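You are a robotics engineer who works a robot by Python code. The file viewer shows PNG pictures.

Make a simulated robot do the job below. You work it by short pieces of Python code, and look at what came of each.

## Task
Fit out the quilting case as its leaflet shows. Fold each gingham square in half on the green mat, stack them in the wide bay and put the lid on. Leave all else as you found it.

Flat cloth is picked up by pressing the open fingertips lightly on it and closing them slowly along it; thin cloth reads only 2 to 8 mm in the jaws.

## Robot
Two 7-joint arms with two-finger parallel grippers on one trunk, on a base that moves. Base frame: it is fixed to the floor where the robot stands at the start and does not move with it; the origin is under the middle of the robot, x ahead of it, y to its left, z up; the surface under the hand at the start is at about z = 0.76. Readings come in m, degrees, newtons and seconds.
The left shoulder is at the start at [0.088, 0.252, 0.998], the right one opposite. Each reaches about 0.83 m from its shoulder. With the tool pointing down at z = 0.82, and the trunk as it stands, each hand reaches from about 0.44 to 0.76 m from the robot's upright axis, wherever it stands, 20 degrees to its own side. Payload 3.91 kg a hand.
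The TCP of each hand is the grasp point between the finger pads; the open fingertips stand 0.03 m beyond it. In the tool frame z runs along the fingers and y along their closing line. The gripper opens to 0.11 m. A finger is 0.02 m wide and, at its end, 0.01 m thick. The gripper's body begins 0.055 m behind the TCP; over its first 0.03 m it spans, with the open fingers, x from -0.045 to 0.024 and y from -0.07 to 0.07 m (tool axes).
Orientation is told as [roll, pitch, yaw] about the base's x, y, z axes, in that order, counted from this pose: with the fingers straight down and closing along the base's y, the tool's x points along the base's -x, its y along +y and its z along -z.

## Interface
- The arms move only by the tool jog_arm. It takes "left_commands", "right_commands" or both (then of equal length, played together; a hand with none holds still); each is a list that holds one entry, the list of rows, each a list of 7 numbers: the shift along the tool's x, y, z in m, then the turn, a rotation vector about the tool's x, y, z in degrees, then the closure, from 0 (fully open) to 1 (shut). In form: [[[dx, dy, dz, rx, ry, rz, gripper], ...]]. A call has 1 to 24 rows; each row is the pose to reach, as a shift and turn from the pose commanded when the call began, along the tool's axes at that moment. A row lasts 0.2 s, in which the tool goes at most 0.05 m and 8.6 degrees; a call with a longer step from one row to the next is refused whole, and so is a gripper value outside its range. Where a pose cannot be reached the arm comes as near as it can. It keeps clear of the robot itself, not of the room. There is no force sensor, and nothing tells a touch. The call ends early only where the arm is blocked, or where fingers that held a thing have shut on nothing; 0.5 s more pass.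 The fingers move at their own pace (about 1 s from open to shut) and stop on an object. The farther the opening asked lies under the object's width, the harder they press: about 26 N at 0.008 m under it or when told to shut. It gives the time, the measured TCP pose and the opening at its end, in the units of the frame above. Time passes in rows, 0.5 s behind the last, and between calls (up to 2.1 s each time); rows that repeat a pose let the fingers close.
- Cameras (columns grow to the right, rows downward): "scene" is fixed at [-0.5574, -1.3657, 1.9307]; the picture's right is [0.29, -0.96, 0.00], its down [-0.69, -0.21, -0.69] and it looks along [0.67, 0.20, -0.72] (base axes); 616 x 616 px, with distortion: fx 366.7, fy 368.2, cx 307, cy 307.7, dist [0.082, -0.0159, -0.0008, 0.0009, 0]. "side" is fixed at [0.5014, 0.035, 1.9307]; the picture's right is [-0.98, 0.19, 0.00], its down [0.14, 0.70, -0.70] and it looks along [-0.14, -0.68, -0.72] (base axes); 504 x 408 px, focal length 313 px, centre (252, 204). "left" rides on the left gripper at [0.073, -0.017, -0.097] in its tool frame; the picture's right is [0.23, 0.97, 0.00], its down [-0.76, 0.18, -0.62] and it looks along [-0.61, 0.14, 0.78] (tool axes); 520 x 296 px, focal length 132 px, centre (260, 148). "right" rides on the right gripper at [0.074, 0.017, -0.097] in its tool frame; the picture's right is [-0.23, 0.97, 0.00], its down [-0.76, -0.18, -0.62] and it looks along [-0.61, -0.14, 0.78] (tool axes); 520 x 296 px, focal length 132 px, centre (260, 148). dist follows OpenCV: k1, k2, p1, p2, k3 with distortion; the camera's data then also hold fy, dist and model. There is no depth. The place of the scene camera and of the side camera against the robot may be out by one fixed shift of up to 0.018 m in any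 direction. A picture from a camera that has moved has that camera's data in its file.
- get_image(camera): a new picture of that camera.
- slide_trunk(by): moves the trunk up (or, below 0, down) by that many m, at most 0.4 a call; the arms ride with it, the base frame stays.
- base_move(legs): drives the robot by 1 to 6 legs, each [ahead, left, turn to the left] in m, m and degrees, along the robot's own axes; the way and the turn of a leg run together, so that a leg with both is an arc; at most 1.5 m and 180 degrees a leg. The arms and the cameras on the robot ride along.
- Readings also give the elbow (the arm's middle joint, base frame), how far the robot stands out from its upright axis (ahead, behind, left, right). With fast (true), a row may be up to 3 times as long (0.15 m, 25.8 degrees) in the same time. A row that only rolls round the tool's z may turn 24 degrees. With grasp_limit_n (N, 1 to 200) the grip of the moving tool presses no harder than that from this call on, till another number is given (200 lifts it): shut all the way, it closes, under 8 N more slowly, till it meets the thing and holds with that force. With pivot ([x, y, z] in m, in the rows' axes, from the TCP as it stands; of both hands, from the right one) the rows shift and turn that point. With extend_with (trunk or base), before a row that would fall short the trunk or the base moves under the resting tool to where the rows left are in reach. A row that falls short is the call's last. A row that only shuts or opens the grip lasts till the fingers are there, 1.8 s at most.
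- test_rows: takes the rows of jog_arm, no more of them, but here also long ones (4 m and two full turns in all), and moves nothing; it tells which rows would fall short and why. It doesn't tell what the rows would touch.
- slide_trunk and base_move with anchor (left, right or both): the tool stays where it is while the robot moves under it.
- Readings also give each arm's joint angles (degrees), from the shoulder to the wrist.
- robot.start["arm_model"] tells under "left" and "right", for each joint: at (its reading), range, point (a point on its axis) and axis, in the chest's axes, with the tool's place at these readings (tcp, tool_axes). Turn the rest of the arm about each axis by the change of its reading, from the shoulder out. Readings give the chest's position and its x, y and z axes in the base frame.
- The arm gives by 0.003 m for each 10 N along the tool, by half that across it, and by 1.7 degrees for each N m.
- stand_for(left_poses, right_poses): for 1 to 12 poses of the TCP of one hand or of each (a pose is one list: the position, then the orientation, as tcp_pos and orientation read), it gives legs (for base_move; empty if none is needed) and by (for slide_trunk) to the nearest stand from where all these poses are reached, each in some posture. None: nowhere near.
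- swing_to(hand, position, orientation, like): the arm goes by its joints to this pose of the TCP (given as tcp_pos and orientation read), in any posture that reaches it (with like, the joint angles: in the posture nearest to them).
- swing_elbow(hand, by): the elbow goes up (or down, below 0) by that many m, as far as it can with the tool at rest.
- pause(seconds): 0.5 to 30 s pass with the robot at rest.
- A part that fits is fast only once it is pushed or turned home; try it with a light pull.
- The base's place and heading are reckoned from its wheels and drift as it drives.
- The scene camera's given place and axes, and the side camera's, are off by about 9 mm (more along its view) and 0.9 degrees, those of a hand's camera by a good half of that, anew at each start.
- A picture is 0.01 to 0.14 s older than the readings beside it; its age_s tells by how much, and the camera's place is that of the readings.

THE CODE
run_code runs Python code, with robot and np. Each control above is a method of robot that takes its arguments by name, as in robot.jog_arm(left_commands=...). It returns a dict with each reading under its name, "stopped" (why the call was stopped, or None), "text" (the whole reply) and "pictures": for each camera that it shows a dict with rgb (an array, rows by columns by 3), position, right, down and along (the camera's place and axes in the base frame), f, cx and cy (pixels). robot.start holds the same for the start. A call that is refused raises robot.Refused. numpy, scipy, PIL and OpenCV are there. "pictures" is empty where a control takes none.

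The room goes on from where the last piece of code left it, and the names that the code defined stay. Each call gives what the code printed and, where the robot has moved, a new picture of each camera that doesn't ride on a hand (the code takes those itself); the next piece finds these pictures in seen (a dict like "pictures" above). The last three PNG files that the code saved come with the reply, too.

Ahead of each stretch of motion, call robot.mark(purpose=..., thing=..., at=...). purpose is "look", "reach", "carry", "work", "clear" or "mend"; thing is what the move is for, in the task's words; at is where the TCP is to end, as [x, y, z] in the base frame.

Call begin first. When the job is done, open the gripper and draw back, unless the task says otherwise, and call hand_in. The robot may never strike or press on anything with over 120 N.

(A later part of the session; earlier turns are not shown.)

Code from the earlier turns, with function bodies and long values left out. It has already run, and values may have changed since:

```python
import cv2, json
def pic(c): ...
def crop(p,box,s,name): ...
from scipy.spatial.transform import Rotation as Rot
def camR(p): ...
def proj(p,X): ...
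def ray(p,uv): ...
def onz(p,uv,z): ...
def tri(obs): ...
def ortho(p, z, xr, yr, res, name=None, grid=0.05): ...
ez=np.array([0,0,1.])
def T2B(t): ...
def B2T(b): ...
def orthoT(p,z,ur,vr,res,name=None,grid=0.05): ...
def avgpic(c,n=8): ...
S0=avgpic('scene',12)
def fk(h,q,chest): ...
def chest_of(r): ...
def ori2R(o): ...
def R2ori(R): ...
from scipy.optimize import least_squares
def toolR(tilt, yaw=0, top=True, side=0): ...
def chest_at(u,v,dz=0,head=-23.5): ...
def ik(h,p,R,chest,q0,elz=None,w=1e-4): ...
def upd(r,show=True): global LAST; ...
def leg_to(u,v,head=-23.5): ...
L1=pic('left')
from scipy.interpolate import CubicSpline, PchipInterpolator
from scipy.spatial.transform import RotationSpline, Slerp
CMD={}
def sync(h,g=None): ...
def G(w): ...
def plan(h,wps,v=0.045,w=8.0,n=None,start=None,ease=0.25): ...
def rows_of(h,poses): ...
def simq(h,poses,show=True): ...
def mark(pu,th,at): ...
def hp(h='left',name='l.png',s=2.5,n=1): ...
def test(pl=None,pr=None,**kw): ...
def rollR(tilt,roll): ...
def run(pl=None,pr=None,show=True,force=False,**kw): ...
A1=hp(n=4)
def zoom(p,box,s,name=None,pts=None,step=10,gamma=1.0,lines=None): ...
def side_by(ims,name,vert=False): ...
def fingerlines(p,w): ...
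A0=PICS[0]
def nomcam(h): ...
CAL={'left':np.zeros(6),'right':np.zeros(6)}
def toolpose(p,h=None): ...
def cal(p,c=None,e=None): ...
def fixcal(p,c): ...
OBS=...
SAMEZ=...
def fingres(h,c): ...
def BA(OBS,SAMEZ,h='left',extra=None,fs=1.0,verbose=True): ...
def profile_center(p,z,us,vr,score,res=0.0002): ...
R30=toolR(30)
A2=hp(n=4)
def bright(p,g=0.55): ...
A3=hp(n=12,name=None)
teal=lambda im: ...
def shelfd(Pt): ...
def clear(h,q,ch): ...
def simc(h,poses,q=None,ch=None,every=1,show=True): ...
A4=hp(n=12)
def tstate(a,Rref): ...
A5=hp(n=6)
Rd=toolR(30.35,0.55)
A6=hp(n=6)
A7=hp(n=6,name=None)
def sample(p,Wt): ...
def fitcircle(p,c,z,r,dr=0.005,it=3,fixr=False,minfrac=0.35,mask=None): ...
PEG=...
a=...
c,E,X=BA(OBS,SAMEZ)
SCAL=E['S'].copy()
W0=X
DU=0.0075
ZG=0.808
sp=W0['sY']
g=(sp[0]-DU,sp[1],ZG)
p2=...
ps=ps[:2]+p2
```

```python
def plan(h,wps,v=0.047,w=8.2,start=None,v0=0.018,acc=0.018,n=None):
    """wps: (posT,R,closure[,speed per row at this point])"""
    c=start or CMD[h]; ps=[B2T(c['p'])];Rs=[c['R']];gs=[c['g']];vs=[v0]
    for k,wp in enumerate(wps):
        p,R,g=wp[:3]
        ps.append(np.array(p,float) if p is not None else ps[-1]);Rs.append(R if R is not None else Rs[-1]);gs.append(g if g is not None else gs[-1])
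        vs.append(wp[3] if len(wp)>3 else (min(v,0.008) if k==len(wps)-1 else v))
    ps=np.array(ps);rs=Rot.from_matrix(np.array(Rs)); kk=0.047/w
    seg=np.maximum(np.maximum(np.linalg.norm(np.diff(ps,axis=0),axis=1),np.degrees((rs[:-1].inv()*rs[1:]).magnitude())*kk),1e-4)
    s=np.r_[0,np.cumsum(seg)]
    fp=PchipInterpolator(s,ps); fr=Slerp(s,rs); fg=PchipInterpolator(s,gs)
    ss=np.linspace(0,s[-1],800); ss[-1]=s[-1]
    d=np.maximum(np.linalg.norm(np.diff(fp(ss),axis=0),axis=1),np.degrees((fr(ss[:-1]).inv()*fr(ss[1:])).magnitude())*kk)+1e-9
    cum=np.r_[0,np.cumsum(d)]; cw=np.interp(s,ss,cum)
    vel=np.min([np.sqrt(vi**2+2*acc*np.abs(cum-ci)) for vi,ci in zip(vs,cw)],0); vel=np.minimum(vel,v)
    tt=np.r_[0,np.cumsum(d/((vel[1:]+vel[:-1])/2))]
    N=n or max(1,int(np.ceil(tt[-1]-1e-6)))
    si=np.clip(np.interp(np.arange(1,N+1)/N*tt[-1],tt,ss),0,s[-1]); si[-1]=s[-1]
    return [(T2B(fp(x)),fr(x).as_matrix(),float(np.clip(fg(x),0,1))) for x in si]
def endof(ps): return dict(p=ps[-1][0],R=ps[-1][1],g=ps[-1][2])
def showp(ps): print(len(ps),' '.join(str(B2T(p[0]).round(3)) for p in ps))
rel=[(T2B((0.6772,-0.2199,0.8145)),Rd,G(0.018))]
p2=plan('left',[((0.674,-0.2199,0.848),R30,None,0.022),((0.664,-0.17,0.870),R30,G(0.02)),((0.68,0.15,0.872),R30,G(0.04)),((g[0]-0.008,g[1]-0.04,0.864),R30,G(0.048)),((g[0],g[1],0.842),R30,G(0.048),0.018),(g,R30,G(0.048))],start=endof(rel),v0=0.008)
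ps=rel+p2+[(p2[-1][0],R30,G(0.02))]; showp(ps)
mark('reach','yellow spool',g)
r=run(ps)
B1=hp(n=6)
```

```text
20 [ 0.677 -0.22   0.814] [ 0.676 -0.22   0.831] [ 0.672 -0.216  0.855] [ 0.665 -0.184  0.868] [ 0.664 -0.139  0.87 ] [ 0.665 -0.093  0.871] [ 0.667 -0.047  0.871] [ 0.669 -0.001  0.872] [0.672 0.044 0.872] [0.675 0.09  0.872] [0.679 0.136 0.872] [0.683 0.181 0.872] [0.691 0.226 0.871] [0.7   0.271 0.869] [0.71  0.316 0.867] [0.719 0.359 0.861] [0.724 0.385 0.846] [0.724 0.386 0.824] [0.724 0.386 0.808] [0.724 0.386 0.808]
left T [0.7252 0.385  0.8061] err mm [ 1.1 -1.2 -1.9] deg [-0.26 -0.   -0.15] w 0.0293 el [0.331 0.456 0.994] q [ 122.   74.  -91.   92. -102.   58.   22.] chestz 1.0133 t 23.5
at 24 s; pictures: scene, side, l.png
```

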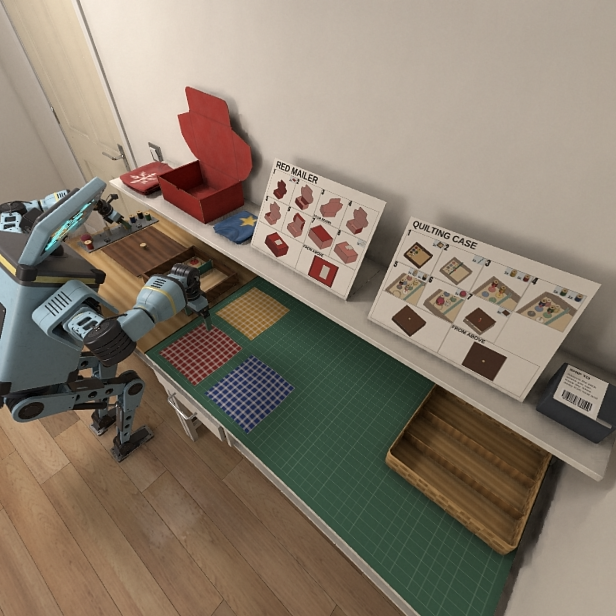

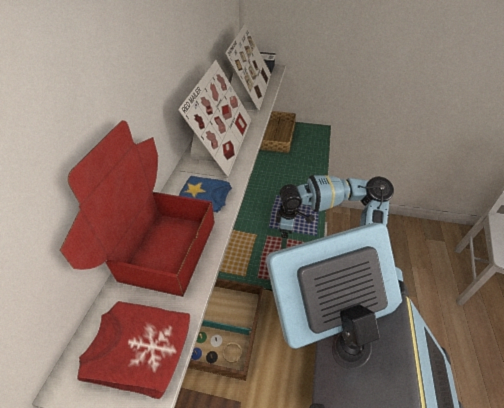

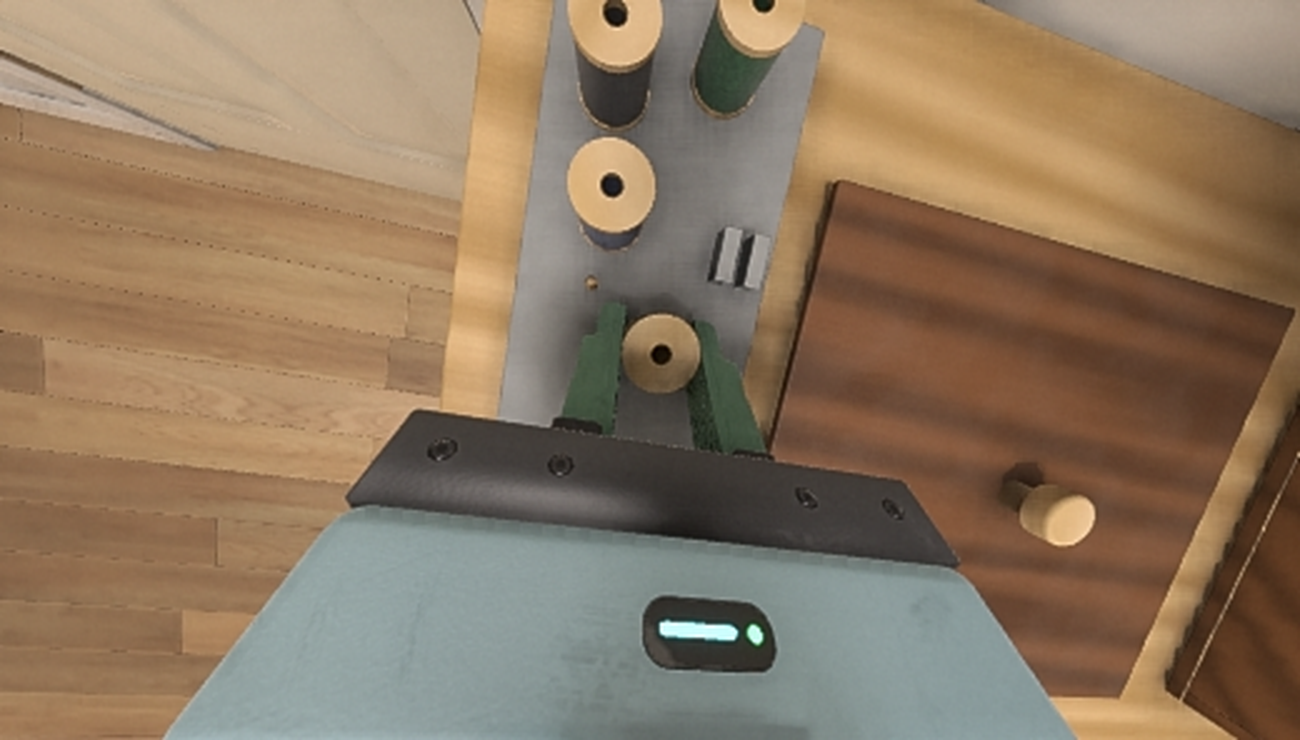

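```python
ZS=0.8065
def spool_in_hand(p,guess):
    a=cal(p); f=fitcircle(a,guess,ZS,0.015,dr=0.004,minfrac=0.3); fh=fitcircle(a,f[0],ZS,0.0037,dr=0.002,it=2,minfrac=0.3)
    print('spool',f,'hole',fh,'tool',B2T(a['tp']))
    c=(f[0]+fh[0])/2 if fh else f[0]
    top=a['tR'].T@(T2B([*c,ZS])-a['tp']); ax=a['tR'].T@ez
    return dict(top=top,ax=ax,uv=proj(a,T2B([*c,ZS])),R=a['tR'])
HS=spool_in_hand(B1,W0['sY']); print(HS)
a=cal(B1)
for k in ['sB','sK','sG']:
    print(k,fitcircle(a,W0[k],ZS,0.015,dr=0.004,minfrac=0.2),fitcircle(a,W0[k],ZS,0.0037,dr=0.003,minfrac=0.2))
def hover_pose(peg,zbot,R):
    bot=HS['top']-HS['ax']*0.039
    return np.array([*peg,zbot])-B2T(R@bot)
hv=hover_pose(PEG['Y'],0.806,R30); print(hv)
ps=plan('left',[((g[0]-0.002,g[1]-0.003,0.846),None,None,0.028),((0.705,0.33,0.872),None,None),((0.665,0.05,0.878),None,None),((0.672,-0.10,0.876),None,None),((0.715,-0.17,0.856),None,None),(hv,None,None)],v0=0.01)
showp(ps); simc('left',ps,every=3)
```

```text
spool (array([0.7316, 0.3853]), np.float64(0.01510777918681188), np.int64(90)) hole (array([0.7314, 0.3854]), np.float64(0.0036322389630123477), np.int64(90)) tool [0.7249 0.3861 0.8062]
{'top': array([0.0058, 0.0007, 0.003 ]), 'ax': array([ 0.4995,  0.0057, -0.8663]), 'uv': array([264.6133, 141.8352]), 'R': array([[ 0.7944, -0.4019,  0.4554],
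       [-0.3456, -0.9156, -0.2054],
       [ 0.4995,  0.0057, -0.8663]])}
sB (array([0.7858, 0.4138]), np.float64(0.015208889038573108), np.int64(90)) (array([0.7859, 0.4138]), np.float64(0.0037500002574571835), np.int64(90))
sK (array([0.8371, 0.4217]), np.float64(0.015201849919256508), np.int64(48)) (array([0.8372, 0.4218]), np.float64(0.003810873026465107), np.int64(58))
sG (array([0.8551, 0.3749]), np.float64(0.015193419374535094), np.int64(42)) None
[ 0.7762 -0.1752  0.8447]
17 [0.724 0.386 0.826] [0.72  0.378 0.854] [0.708 0.343 0.87 ] [0.698 0.298 0.874] [0.689 0.254 0.875] [0.68  0.209 0.876] [0.673 0.163 0.877] [0.668 0.118 0.878] [0.665 0.072 0.878] [0.665 0.027 0.878] [ 0.666 -0.019  0.878] [ 0.669 -0.065  0.877] [ 0.674 -0.11   0.875] [ 0.692 -0.15   0.865] [ 0.727 -0.172  0.853] [ 0.76  -0.175  0.847] [ 0.776 -0.175  0.845]
[0.708 0.343 0.87 ] [ 128.   75.  -88.  102. -103.   68.   30.] e0.0000 el [0.328 0.456 1.008] wr [0.613 0.343 1.035] clear 0.124
[0.68  0.209 0.876] [ 130.   66.  -88.  118. -110.   76.   55.] e0.0000 el [0.376 0.433 1.014] wr [0.585 0.209 1.041] clear 0.037
[0.665 0.072 0.878] [ 130.   46.  -88.  120. -113.   85.   76.] e0.0000 el [0.462 0.361 1.024] wr [0.57  0.072 1.042] clear 0.043
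[ 0.669 -0.065  0.877] [ 131.   22.  -89.  109. -115.   90.   87.] e0.0000 el [0.528 0.24  1.03 ] wr [ 0.574 -0.065  1.041] clear 0.041
[ 0.727 -0.172  0.853] [ 128.    2.  -91.   80. -117.   84.   80.] e0.0000 el [0.542 0.123 1.017] wr [ 0.632 -0.172  1.017] clear 0.026
[ 0.776 -0.175  0.845] [ 127.   -2.  -91.   66. -117.   79.   71.] e0.0000 el [0.54  0.099 1.01 ] wr [ 0.681 -0.175  1.009] clear 0.024
at 24 s; pictures: none, as the robot has not moved
```

```python
mark('carry','yellow spool',hv)
r=run(ps)
def align(p,key,others=None):
    a=cal(p); ds=[]
    for k in (others or PEG):
        if k==key: continue
        f=fitcircle(a,PEG[k],0.7705,0.021,minfrac=0.5)
        if f: ds.append(f[0]-PEG[k]); print(' disc',k,((f[0]-PEG[k])*1000).round(1),round(f[1],4),f[2])
    d=np.mean(ds,0) if ds else np.zeros(2)
    top=B2T(a['tp']+a['tR']@HS['top']); f=fitcircle(a,top,top[2],0.015,dr=0.004,minfrac=0.3)
    print(' spool top moved in hand',((f[0]-top[:2])*1000).round(1),'r',round(f[1],4))
    bot=B2T(a['tp']+a['tR']@(HS['top']-0.039*HS['ax']))
    err=PEG[key]+d-bot[:2]; print(' bottom',bot,'to go mm',(err*1000).round(1),'axis',B2T(a['tR']@HS['ax']))
    return err,bot
B2=hp(n=6); err,bot=align(B2,'Y')
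```

```text
left T [ 0.7755 -0.1766  0.8442] err mm [-0.8 -1.4 -0.5] deg [-0.26  0.2  -0.55] w 0.0293 el [0.54  0.1   1.007] q [ 126.   -2.  -90.   66. -117.   79.   70.] chestz 1.0136 t 27.5
 disc R [-0.3  0.1] 0.0208 86
 disc B [-0.6  0.1] 0.0209 54
 disc G [ 0.2 -0.2] 0.0203 45
 spool top moved in hand [ 0.3 -0. ] r 0.015
 bottom [ 0.7818 -0.1763  0.8057] to go mm [0.9 0.5] axis [ 0.0038 -0.0001  1.    ]
at 27 s; pictures: scene, side, l.png
```

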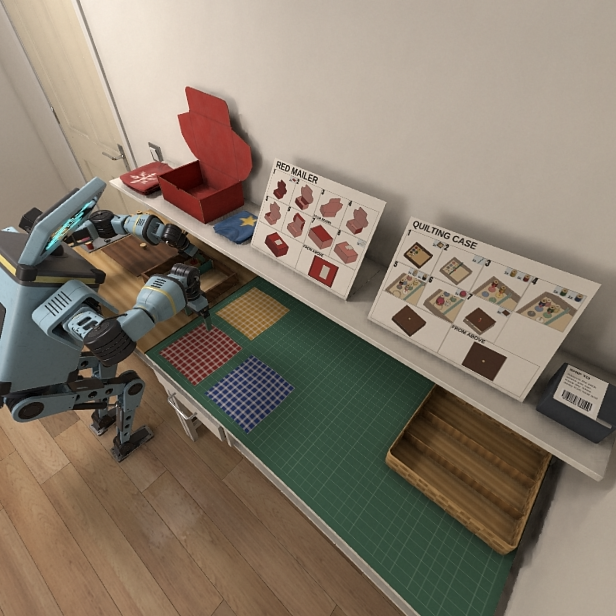

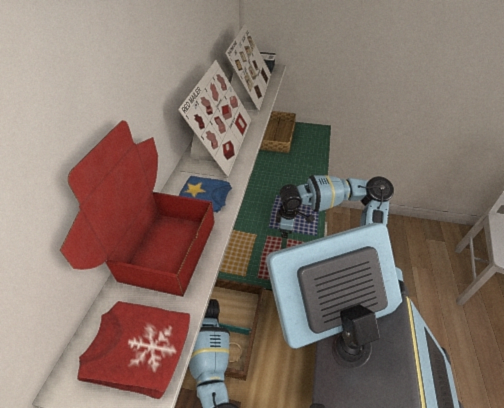

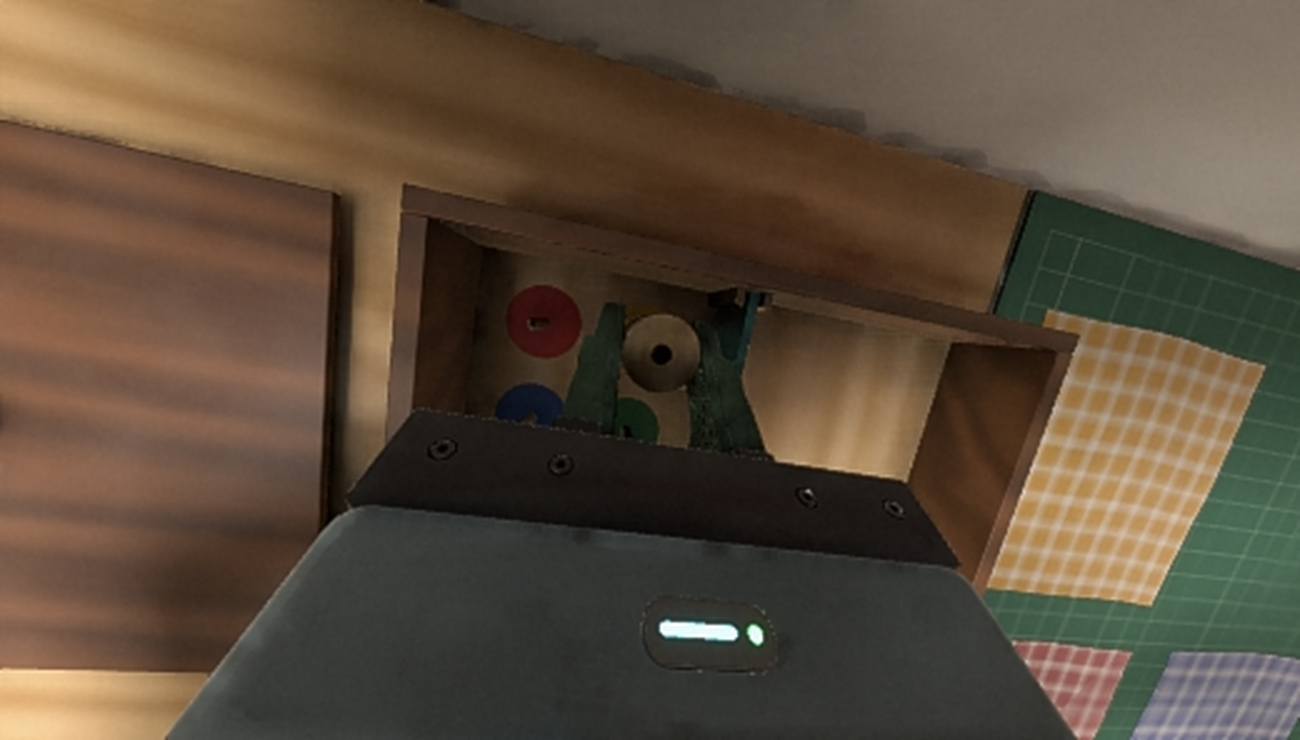

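```python
def seat(err,zend,thing):
    c0=B2T(CMD['left']['p']); t=np.array([c0[0]+err[0],c0[1]+err[1],zend])
    ps=plan('left',[((t[0],t[1],c0[2]-0.004),None,None,0.004),((t[0],t[1],c0[2]-0.014),None,None,0.007),(t,None,None,0.004)],v=0.014,v0=0.004,acc=0.006)
    mark('work',thing,t); return run(ps)
r=seat([0.0007,0.0005],0.8080,'yellow spool')
B3=hp(n=6); err,bot=align(B3,'Y')
```

```text
left T [ 0.7759 -0.1767  0.8107] err mm [-1.  -1.9  2.7] deg [-0.17 -0.1  -0.1 ] w 0.0293 el [0.54  0.098 0.989] q [ 124.   -2.  -92.   65. -120.   77.   72.] chestz 1.014 t 28.7
 disc R [-0.6 -0.1] 0.0209 90
 disc B [-0.2 -0.2] 0.0205 50
 disc G [ 0.2 -0.5] 0.0201 50
 spool top moved in hand [0.3 0.1] r 0.0151
 bottom [ 0.7821 -0.1762  0.7721] to go mm [0.5 0.2] axis [-0.0018 -0.0009  1.    ]
at 29 s; pictures: scene, side, l.png
```

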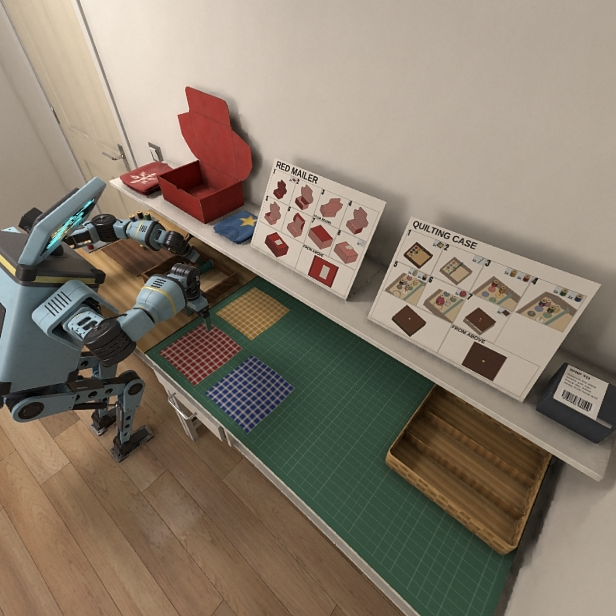

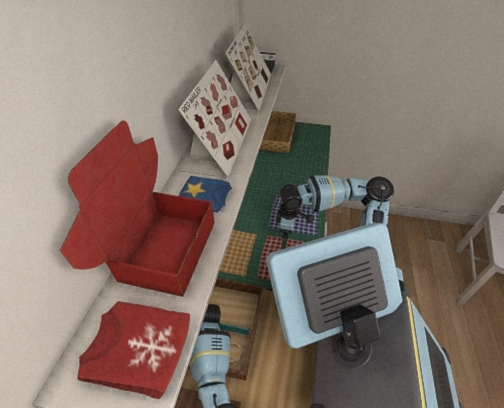

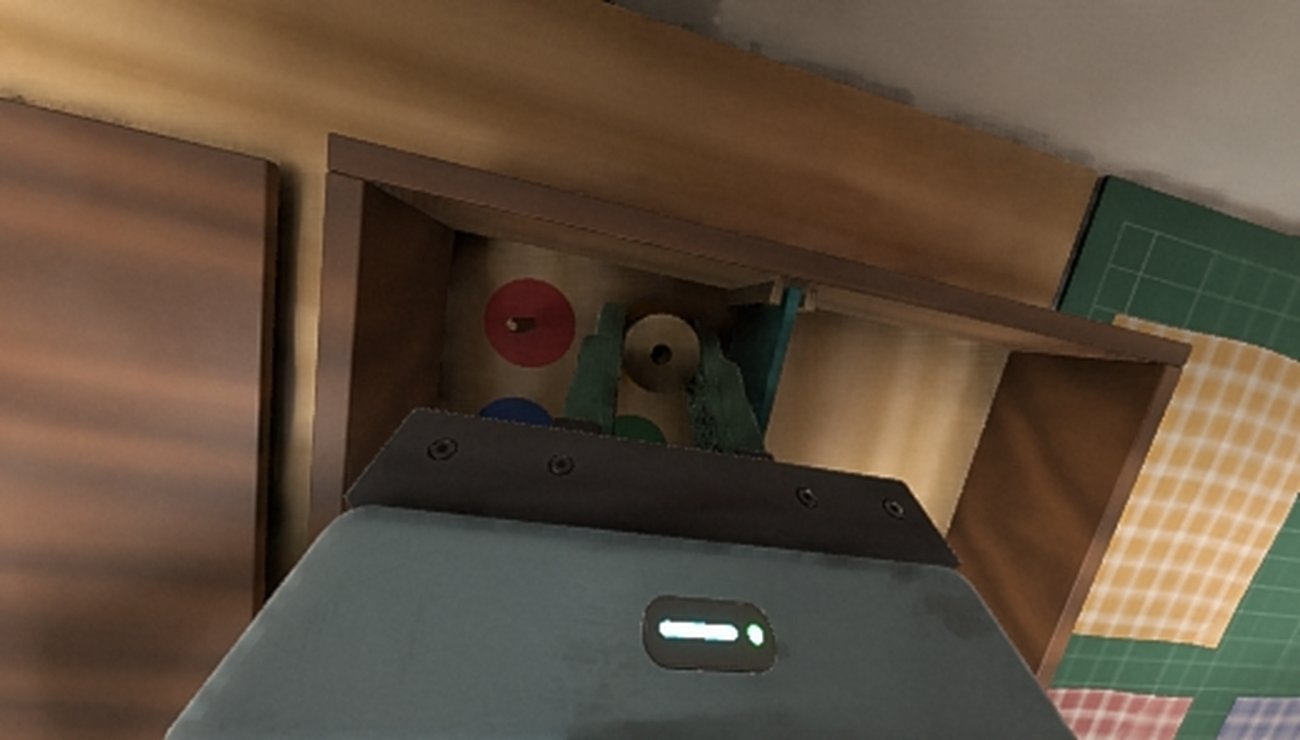

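```python
Sc=fixcal(S0,SCAL)
x,e=tri([(Sc,(85.9,237.3)),(cal(L1),(455.9,156.6)),(cal(A0),(388.2,184.9))]); print(B2T(x),e)
def leave(wps,wrel=0.038,zrel=0.8105,up=0.846,du=-0.006):
    c0=B2T(CMD['left']['p']); R=CMD['left']['R']
    rel=[(T2B((c0[0],c0[1],zrel)),R,G(wrel))]
    rel+=[rel[0]]
    return rel+plan('left',[((c0[0]+du,c0[1],up),None,G(wrel),0.02)]+wps,start=endof(rel),v0=0.008)
t=(0.506,0.352,0.862)
ps=leave([((0.72,-0.15,0.858),None,None),((0.64,-0.03,0.872),None,None),((0.55,0.22,0.872),None,G(0.044)),(t,None,G(0.046))])
showp(ps); print(simc('left',ps,show=False)); print(test(ps))
```

```text
[0.5338 0.4277 0.787 ] [array([-0.2,  0.3]), array([-0.4,  0.1]), array([0. , 0.4])]
19 [ 0.777 -0.175  0.81 ] [ 0.777 -0.175  0.81 ] [ 0.776 -0.175  0.826] [ 0.769 -0.174  0.848] [ 0.743 -0.163  0.855] [ 0.708 -0.139  0.86 ] [ 0.681 -0.105  0.866] [ 0.658 -0.067  0.87 ] [ 0.638 -0.027  0.872] [0.62  0.014 0.872] [0.605 0.055 0.872] [0.59  0.097 0.872] [0.576 0.139 0.872] [0.563 0.182 0.872] [0.549 0.224 0.872] [0.534 0.266 0.87 ] [0.521 0.307 0.867] [0.511 0.337 0.864] [0.506 0.352 0.862]
(array([ 129.3323,  109.85  ,  -87.5902,  137.0504, -101.0187,   68.5644,   29.9285]), np.float64(0.021029039412285275))
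every row is in reach
at 29 s; pictures: scene, side
```

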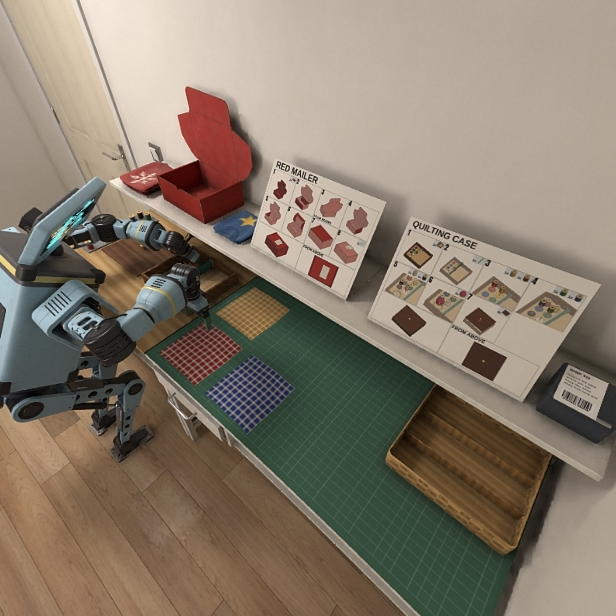

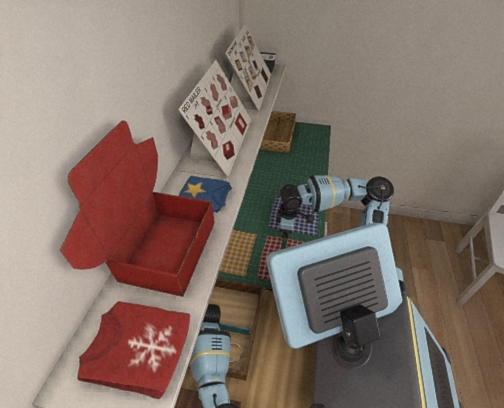

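```python
def leave(wps,wrel=0.038,zrel=0.8105,up=0.846,du=-0.006):
    c0=B2T(CMD['left']['p']); R=CMD['left']['R']
    p=T2B((c0[0],c0[1],zrel))
    rel=[(p,R,CMD['left']['g']),(p,R,G(wrel))]
    return rel+plan('left',[((c0[0]+du,c0[1],up),None,G(wrel),0.02)]+wps,start=endof(rel),v0=0.008)
ps=leave([((0.72,-0.15,0.858),None,None),((0.64,-0.03,0.872),None,None),((0.55,0.22,0.872),None,G(0.044)),(t,None,G(0.046))])
mark('reach','red spool',t)
r=run(ps)
B4=hp(n=6); a=cal(B4)
orthoT(a,ZS,(0.46,0.68),(0.29,0.48),0.0003,'a.png',grid=0.01)
print(fitcircle(a,W0['sR'],ZS,0.015),fitcircle(a,W0['sW'],ZS,0.015))
```

```text
left T [0.5069 0.3521 0.8614] err mm [ 0.9  0.1 -0.6] deg [-0.35  0.4  -0.3 ] w 0.0442 el [0.128 0.468 0.997] q [ 129.  110.  -87.  137. -100.   69.   29.] chestz 1.0131 t 33.1
(array([0.5136, 0.3531]), np.float64(0.015077220342592703), np.int64(87)) (array([0.6358, 0.4011]), np.float64(0.01508777793924382), np.int64(90))
at 33 s; pictures: scene, side, l.png, a.png
```

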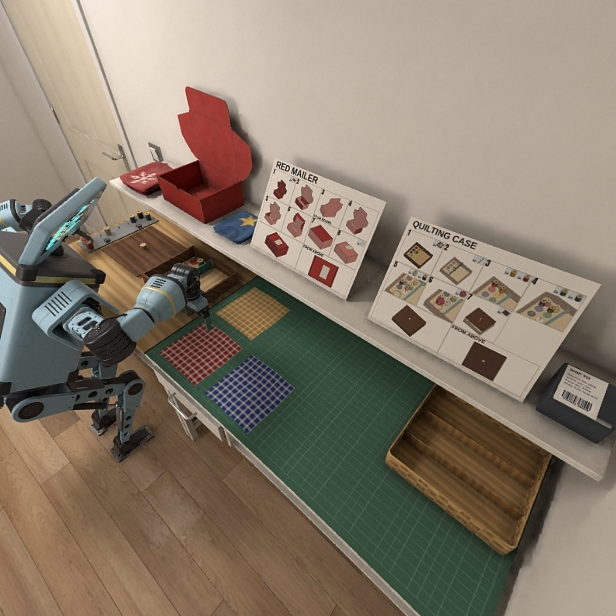

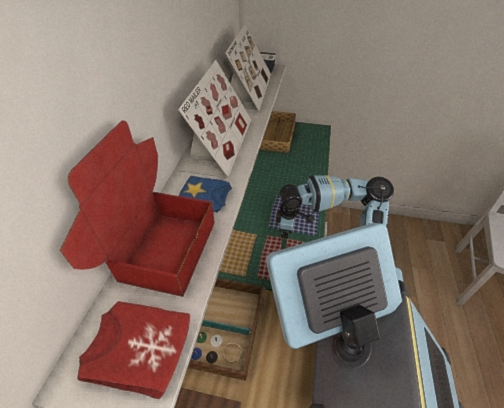

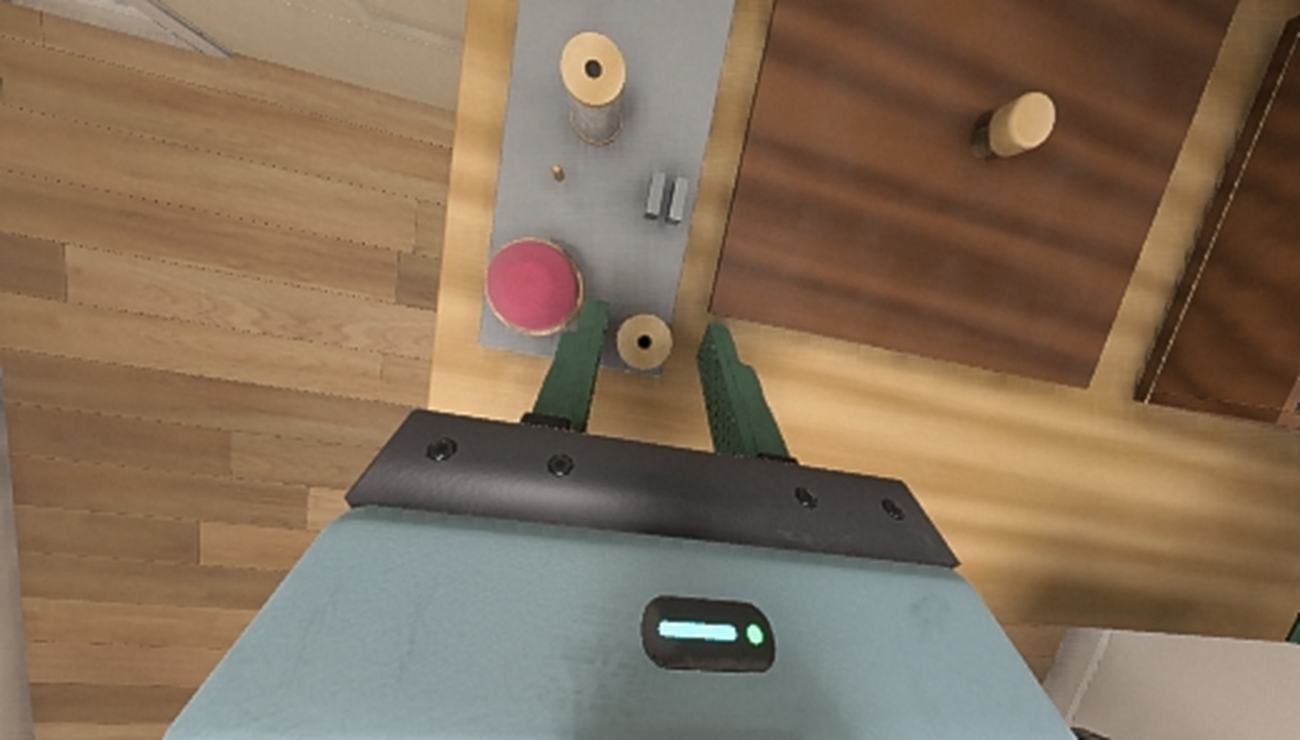

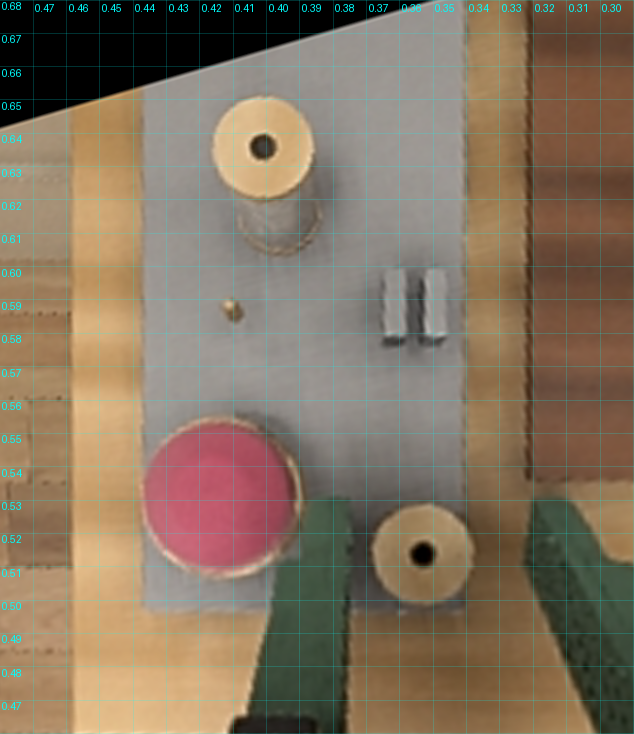

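```python
g=(0.5136-DU,0.3530,ZG)
ps=plan('left',[((g[0],g[1],0.84),None,G(0.041)),(g,None,G(0.041))],v=0.022); ps+=[(ps[-1][0],R30,G(0.02))]
mark('reach','red spool',g)
r=run(ps)
B5=hp(n=6); HS=spool_in_hand(B5,(0.5136,0.353)); print(HS['top'])
BIAS=np.array([0.0007,0.0006,0])
def carry_path(key,zbot=0.806):
    c0=B2T(CMD['left']['p']); hv=hover_pose(PEG[key],zbot,R30)+BIAS
    um=min(0.665,hv[0]-0.02)
    wps=[((c0[0],c0[1]-0.003,0.848),R30,None,0.028),((c0[0]+(um-c0[0])*0.3,c0[1]-0.07,0.872),R30,None),((um-0.005 if c0[0]>um else um-0.03,0.06,0.878),R30,None)]
    if hv[1]>-0.15: wps+=[((um,-0.07,0.877),R30,None),((um+(hv[0]-um)*0.35,hv[1]+0.002,0.866),R30,None,0.03)]
    else: wps+=[((um+0.005,-0.10,0.876),R30,None),((um+(hv[0]-um)*0.5,hv[1]+0.004,0.858),R30,None,0.035)]
    wps+=[(hv,R30,None)]
    return plan('left',wps,v0=0.01),hv
ps,hv=carry_path('R'); showp(ps); print(simc('left',ps,show=False))
```

```text
left T [0.508  0.3527 0.8075] err mm [ 1.9 -0.3 -0.5] deg [-0.17  0.4  -0.3 ] w 0.0288 el [0.129 0.468 0.997] q [ 127.  110.  -98.  136. -110.   60.   32.] chestz 1.0151 t 34.6
spool (array([0.5133, 0.3533]), np.float64(0.015044713880300802), np.int64(73)) hole (array([0.5133, 0.3533]), np.float64(0.0034022276706670686), np.int64(90)) tool [0.5077 0.3537 0.8078]
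[0.0042 0.0003 0.0039]
16 [0.506 0.352 0.827] [0.509 0.345 0.855] [0.533 0.314 0.867] [0.558 0.275 0.873] [0.577 0.233 0.875] [0.594 0.189 0.876] [0.61  0.145 0.877] [0.623 0.101 0.878] [0.636 0.056 0.878] [0.645 0.01  0.878] [ 0.654 -0.036  0.878] [ 0.669 -0.079  0.876] [ 0.695 -0.112  0.869] [ 0.728 -0.117  0.86 ] [ 0.761 -0.118  0.851] [ 0.777 -0.118  0.846]
(array([ 127.6394,    7.8709,  -91.7911,   76.1476, -116.0009,   78.6786,   71.7966]), np.float64(0.01895452180815156))
at 35 s; pictures: scene, side, l.png
```

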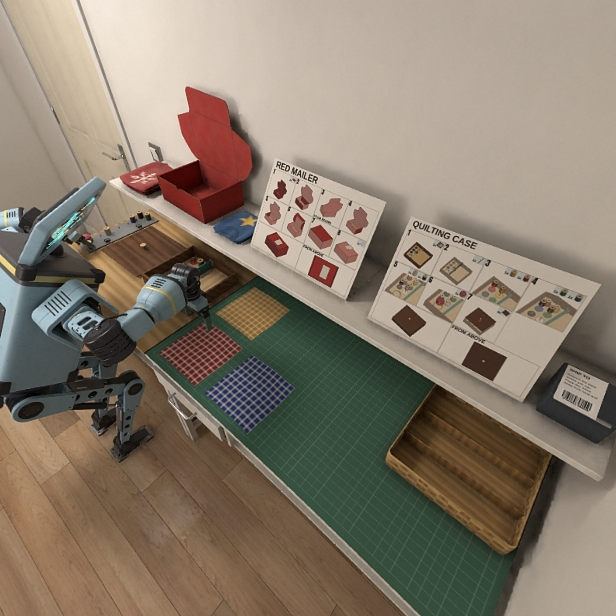

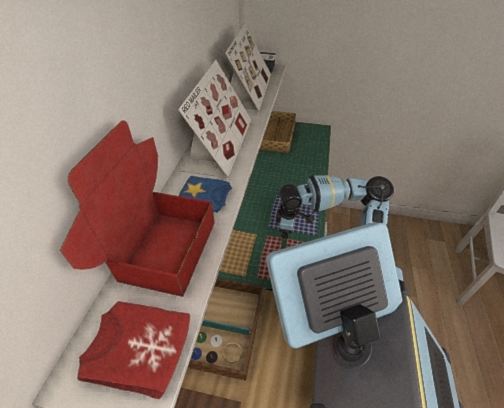

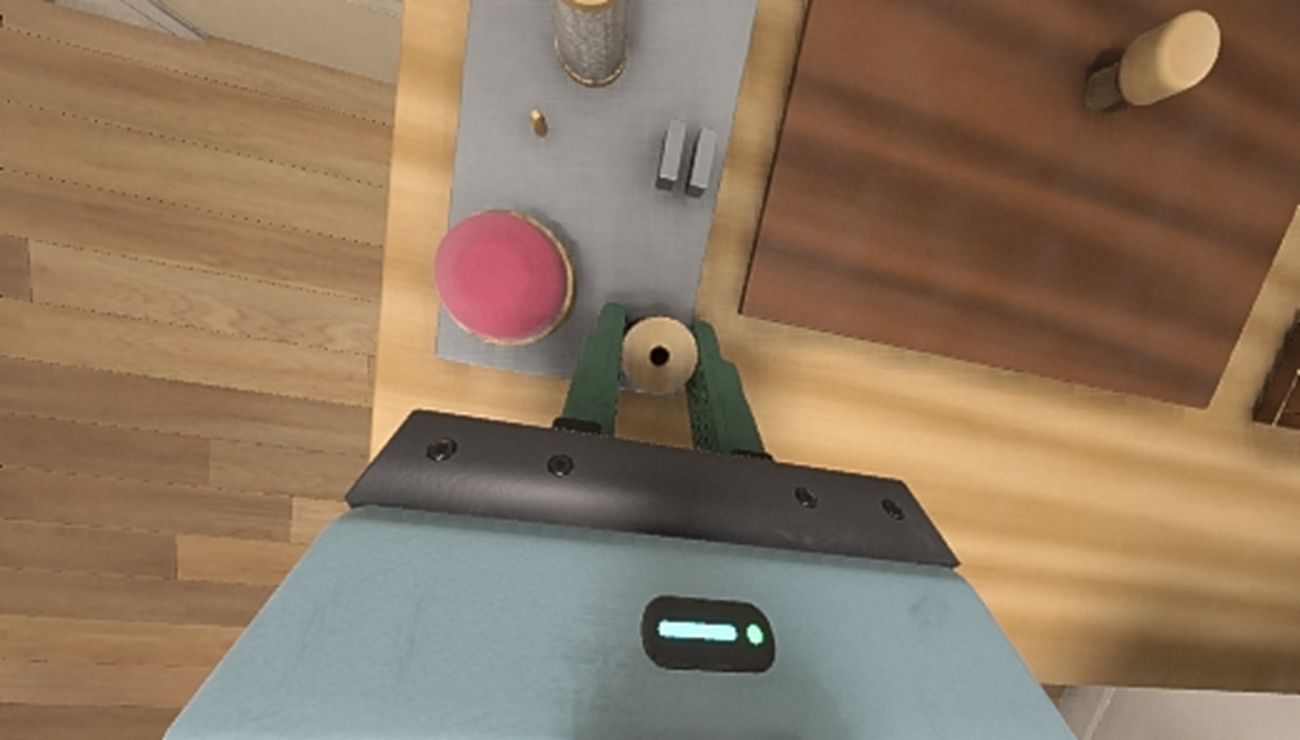

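```python
mark('carry','red spool',hv)
r=run(ps)
B6=hp(n=6); err,bot=align(B6,'R',['B','G'])
a=cal(B6); print('yellow top',fitcircle(a,PEG['Y'],0.810,0.015,minfrac=0.2))
orthoT(bright(a),0.7705,(0.70,0.85),(-0.24,-0.06),0.0003,'a.png',grid=0.01)
```

```text
left T [ 0.7768 -0.1181  0.845 ] err mm [-0.6 -0.3 -1.3] deg [-0.09 -0.1  -0.25] w 0.0288 el [0.543 0.159 1.009] q [ 127.    8.  -90.   76. -117.   79.   71.] chestz 1.0146 t 38.9
 disc B [-0.8  0.3] 0.0211 51
 spool top moved in hand [ 0.5 -0.1] r 0.0148
 bottom [ 0.7827 -0.1173  0.805 ] to go mm [-0.8 -1. ] axis [-0.0094 -0.0021  1.    ]
yellow top (array([ 0.7825, -0.1768]), np.float64(0.015242967167956374), np.int64(64))
at 39 s; pictures: scene, side, l.png, a.png
```

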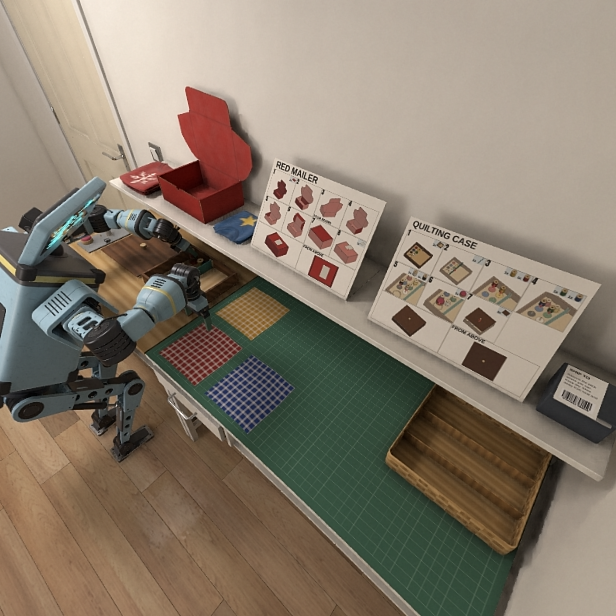

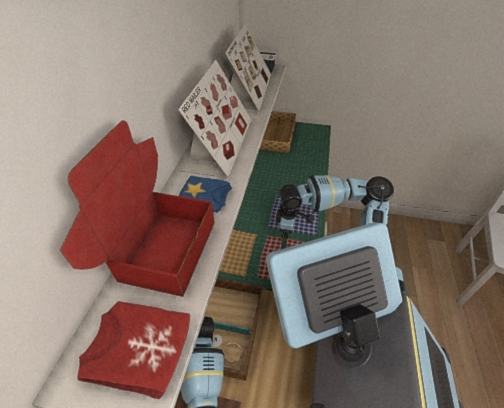

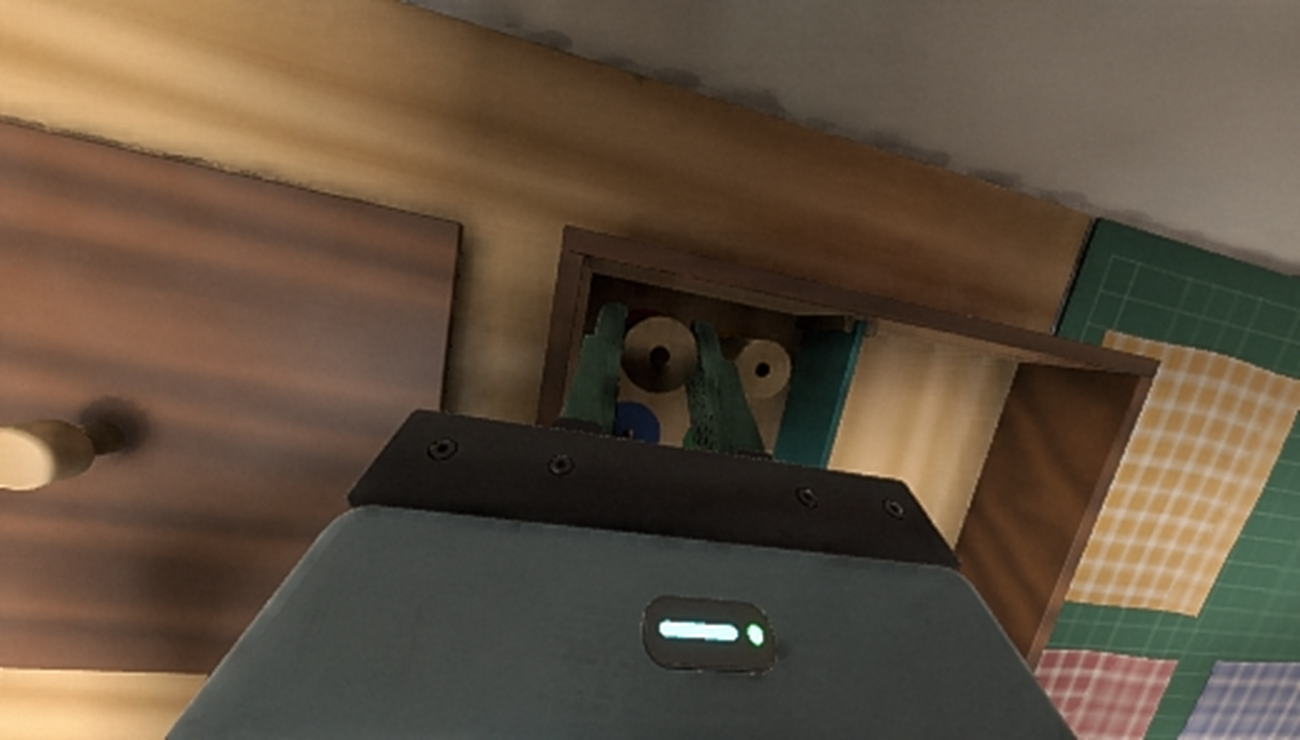

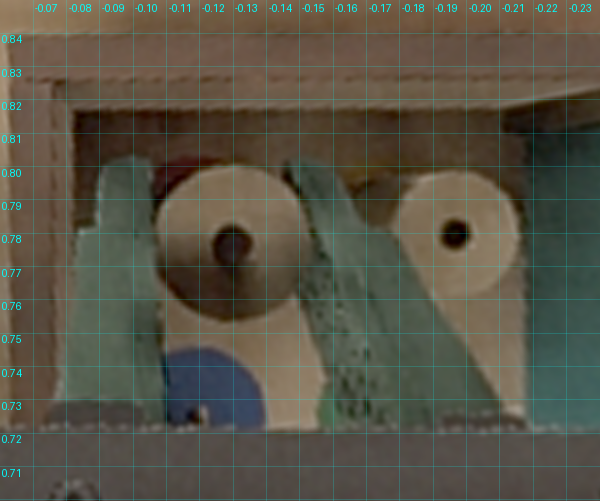

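```python
r=seat([-0.0006,-0.0008],0.8098,'red spool')
B7=hp(n=6); err,bot=align(B7,'R',['B'])
```

```text
left T [ 0.7769 -0.1191  0.8132] err mm [ 0.  -0.5  3.4] deg [-0.35  0.   -0.2 ] w 0.0288 el [0.542 0.157 0.991] q [ 124.    8.  -92.   76. -120.   77.   72.] chestz 1.0147 t 40.2
 spool top moved in hand [ 0.4 -0.1] r 0.015
 bottom [ 0.7825 -0.1184  0.7732] to go mm [ 0.2 -0.1] axis [-0.0077  0.0027  1.    ]
at 40 s; pictures: scene, side, l.png
```

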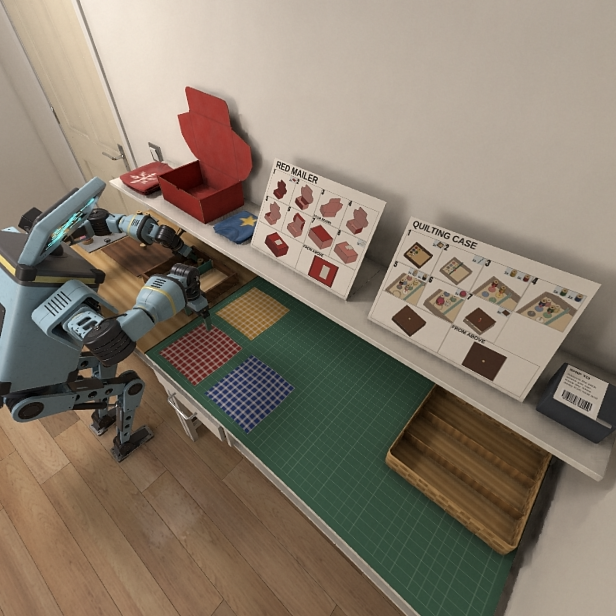

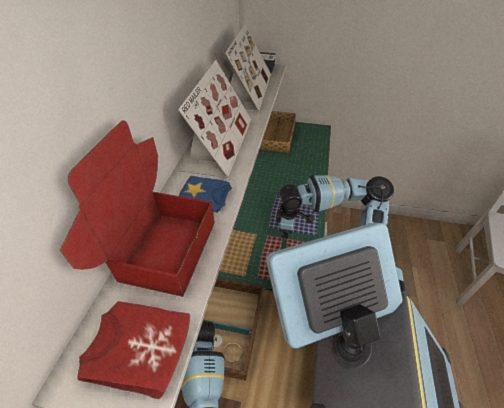

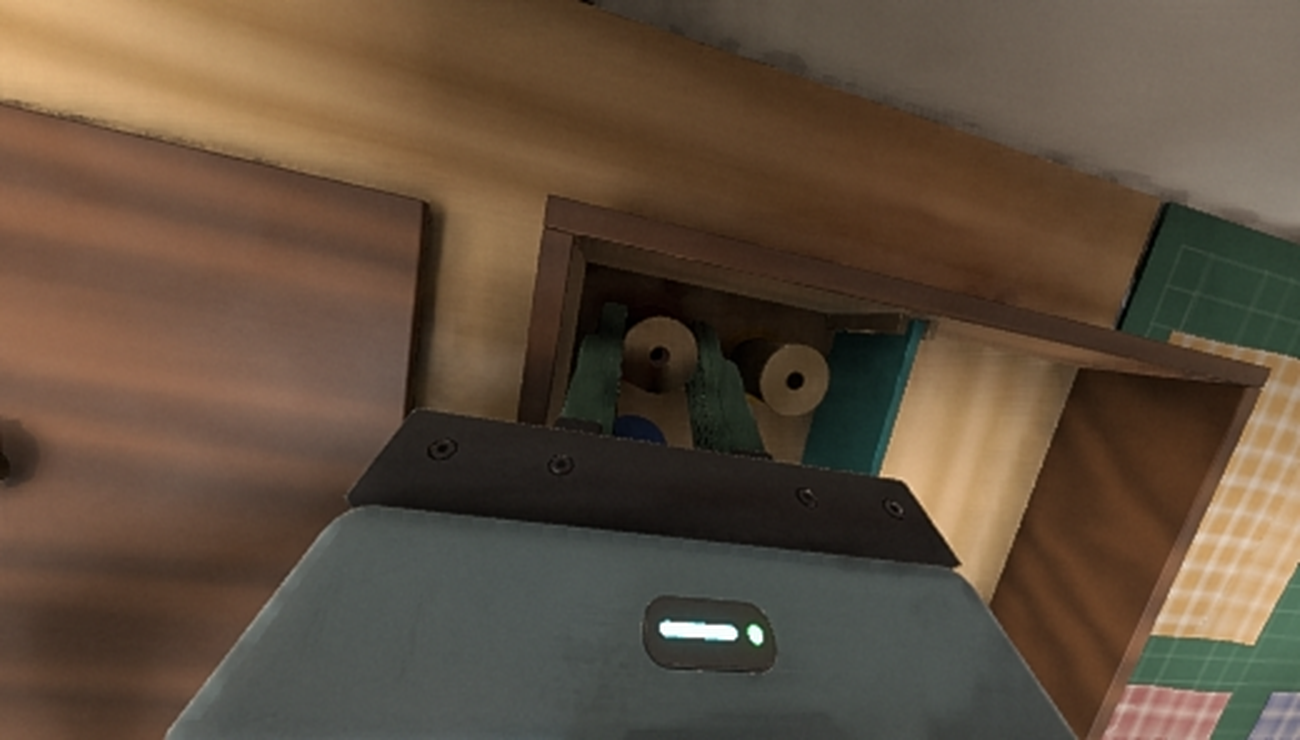

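```python
yw=22; Rg=toolR(30,yw); dv=np.array([np.cos(np.radians(yw)),np.sin(np.radians(yw))])
cG=np.array([0.8551,0.3749]); t=np.r_[cG-DU*dv+[-0.001,-0.0005],0.848]
ps=leave([((0.725,-0.113,0.864),None,None),((0.69,-0.05,0.872),None,None),((0.71,0.16,0.872),toolR(30,8),None),((0.80,0.33,0.862),toolR(30,19),None),(t,Rg,G(0.039))],wrel=0.037,zrel=0.8128,up=0.85)
showp(ps); print(simc('left',ps,show=False))
mark('reach','green spool',t)
r=run(ps)
B8=hp(n=6); a=cal(B8)
orthoT(a,ZS,(0.76,0.92),(0.31,0.48),0.0003,'a.png',grid=0.01)
print(fitcircle(a,cG,ZS,0.015),fitcircle(a,W0['sK'],ZS,0.015,minfrac=0.2),B2T(a['tp']))
```

```text
18 [ 0.777 -0.119  0.813] [ 0.777 -0.119  0.813] [ 0.776 -0.119  0.829] [ 0.768 -0.118  0.852] [ 0.738 -0.116  0.861] [ 0.703 -0.091  0.869] [ 0.69  -0.048  0.872] [ 0.691 -0.001  0.872] [0.695 0.045 0.872] [0.7   0.091 0.872] [0.706 0.137 0.872] [0.715 0.183 0.872] [0.732 0.226 0.871] [0.754 0.266 0.868] [0.78  0.305 0.865] [0.809 0.34  0.86 ] [0.834 0.362 0.852] [0.847 0.372 0.848]
(array([ 125.3356,   48.6627,  -87.6961,   60.5927, -108.9889,   67.3435,   37.691 ]), np.float64(0.014789470188703531))
left T [0.8485 0.3706 0.8458] err mm [ 1.4 -1.  -2.2] deg [-0.11  0.28 -0.1 ] w 0.0398 el [0.455 0.371 1.001] q [ 125.   48.  -87.   60. -109.   68.   37.] chestz 1.0138 t 44.6
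(array([0.8544, 0.3747]), np.float64(0.015175040512741695), np.int64(80)) (array([0.8365, 0.4216]), np.float64(0.015416646965559517), np.int64(80)) [0.8481 0.3716 0.8461]
at 45 s; pictures: scene, side, l.png, a.png
```

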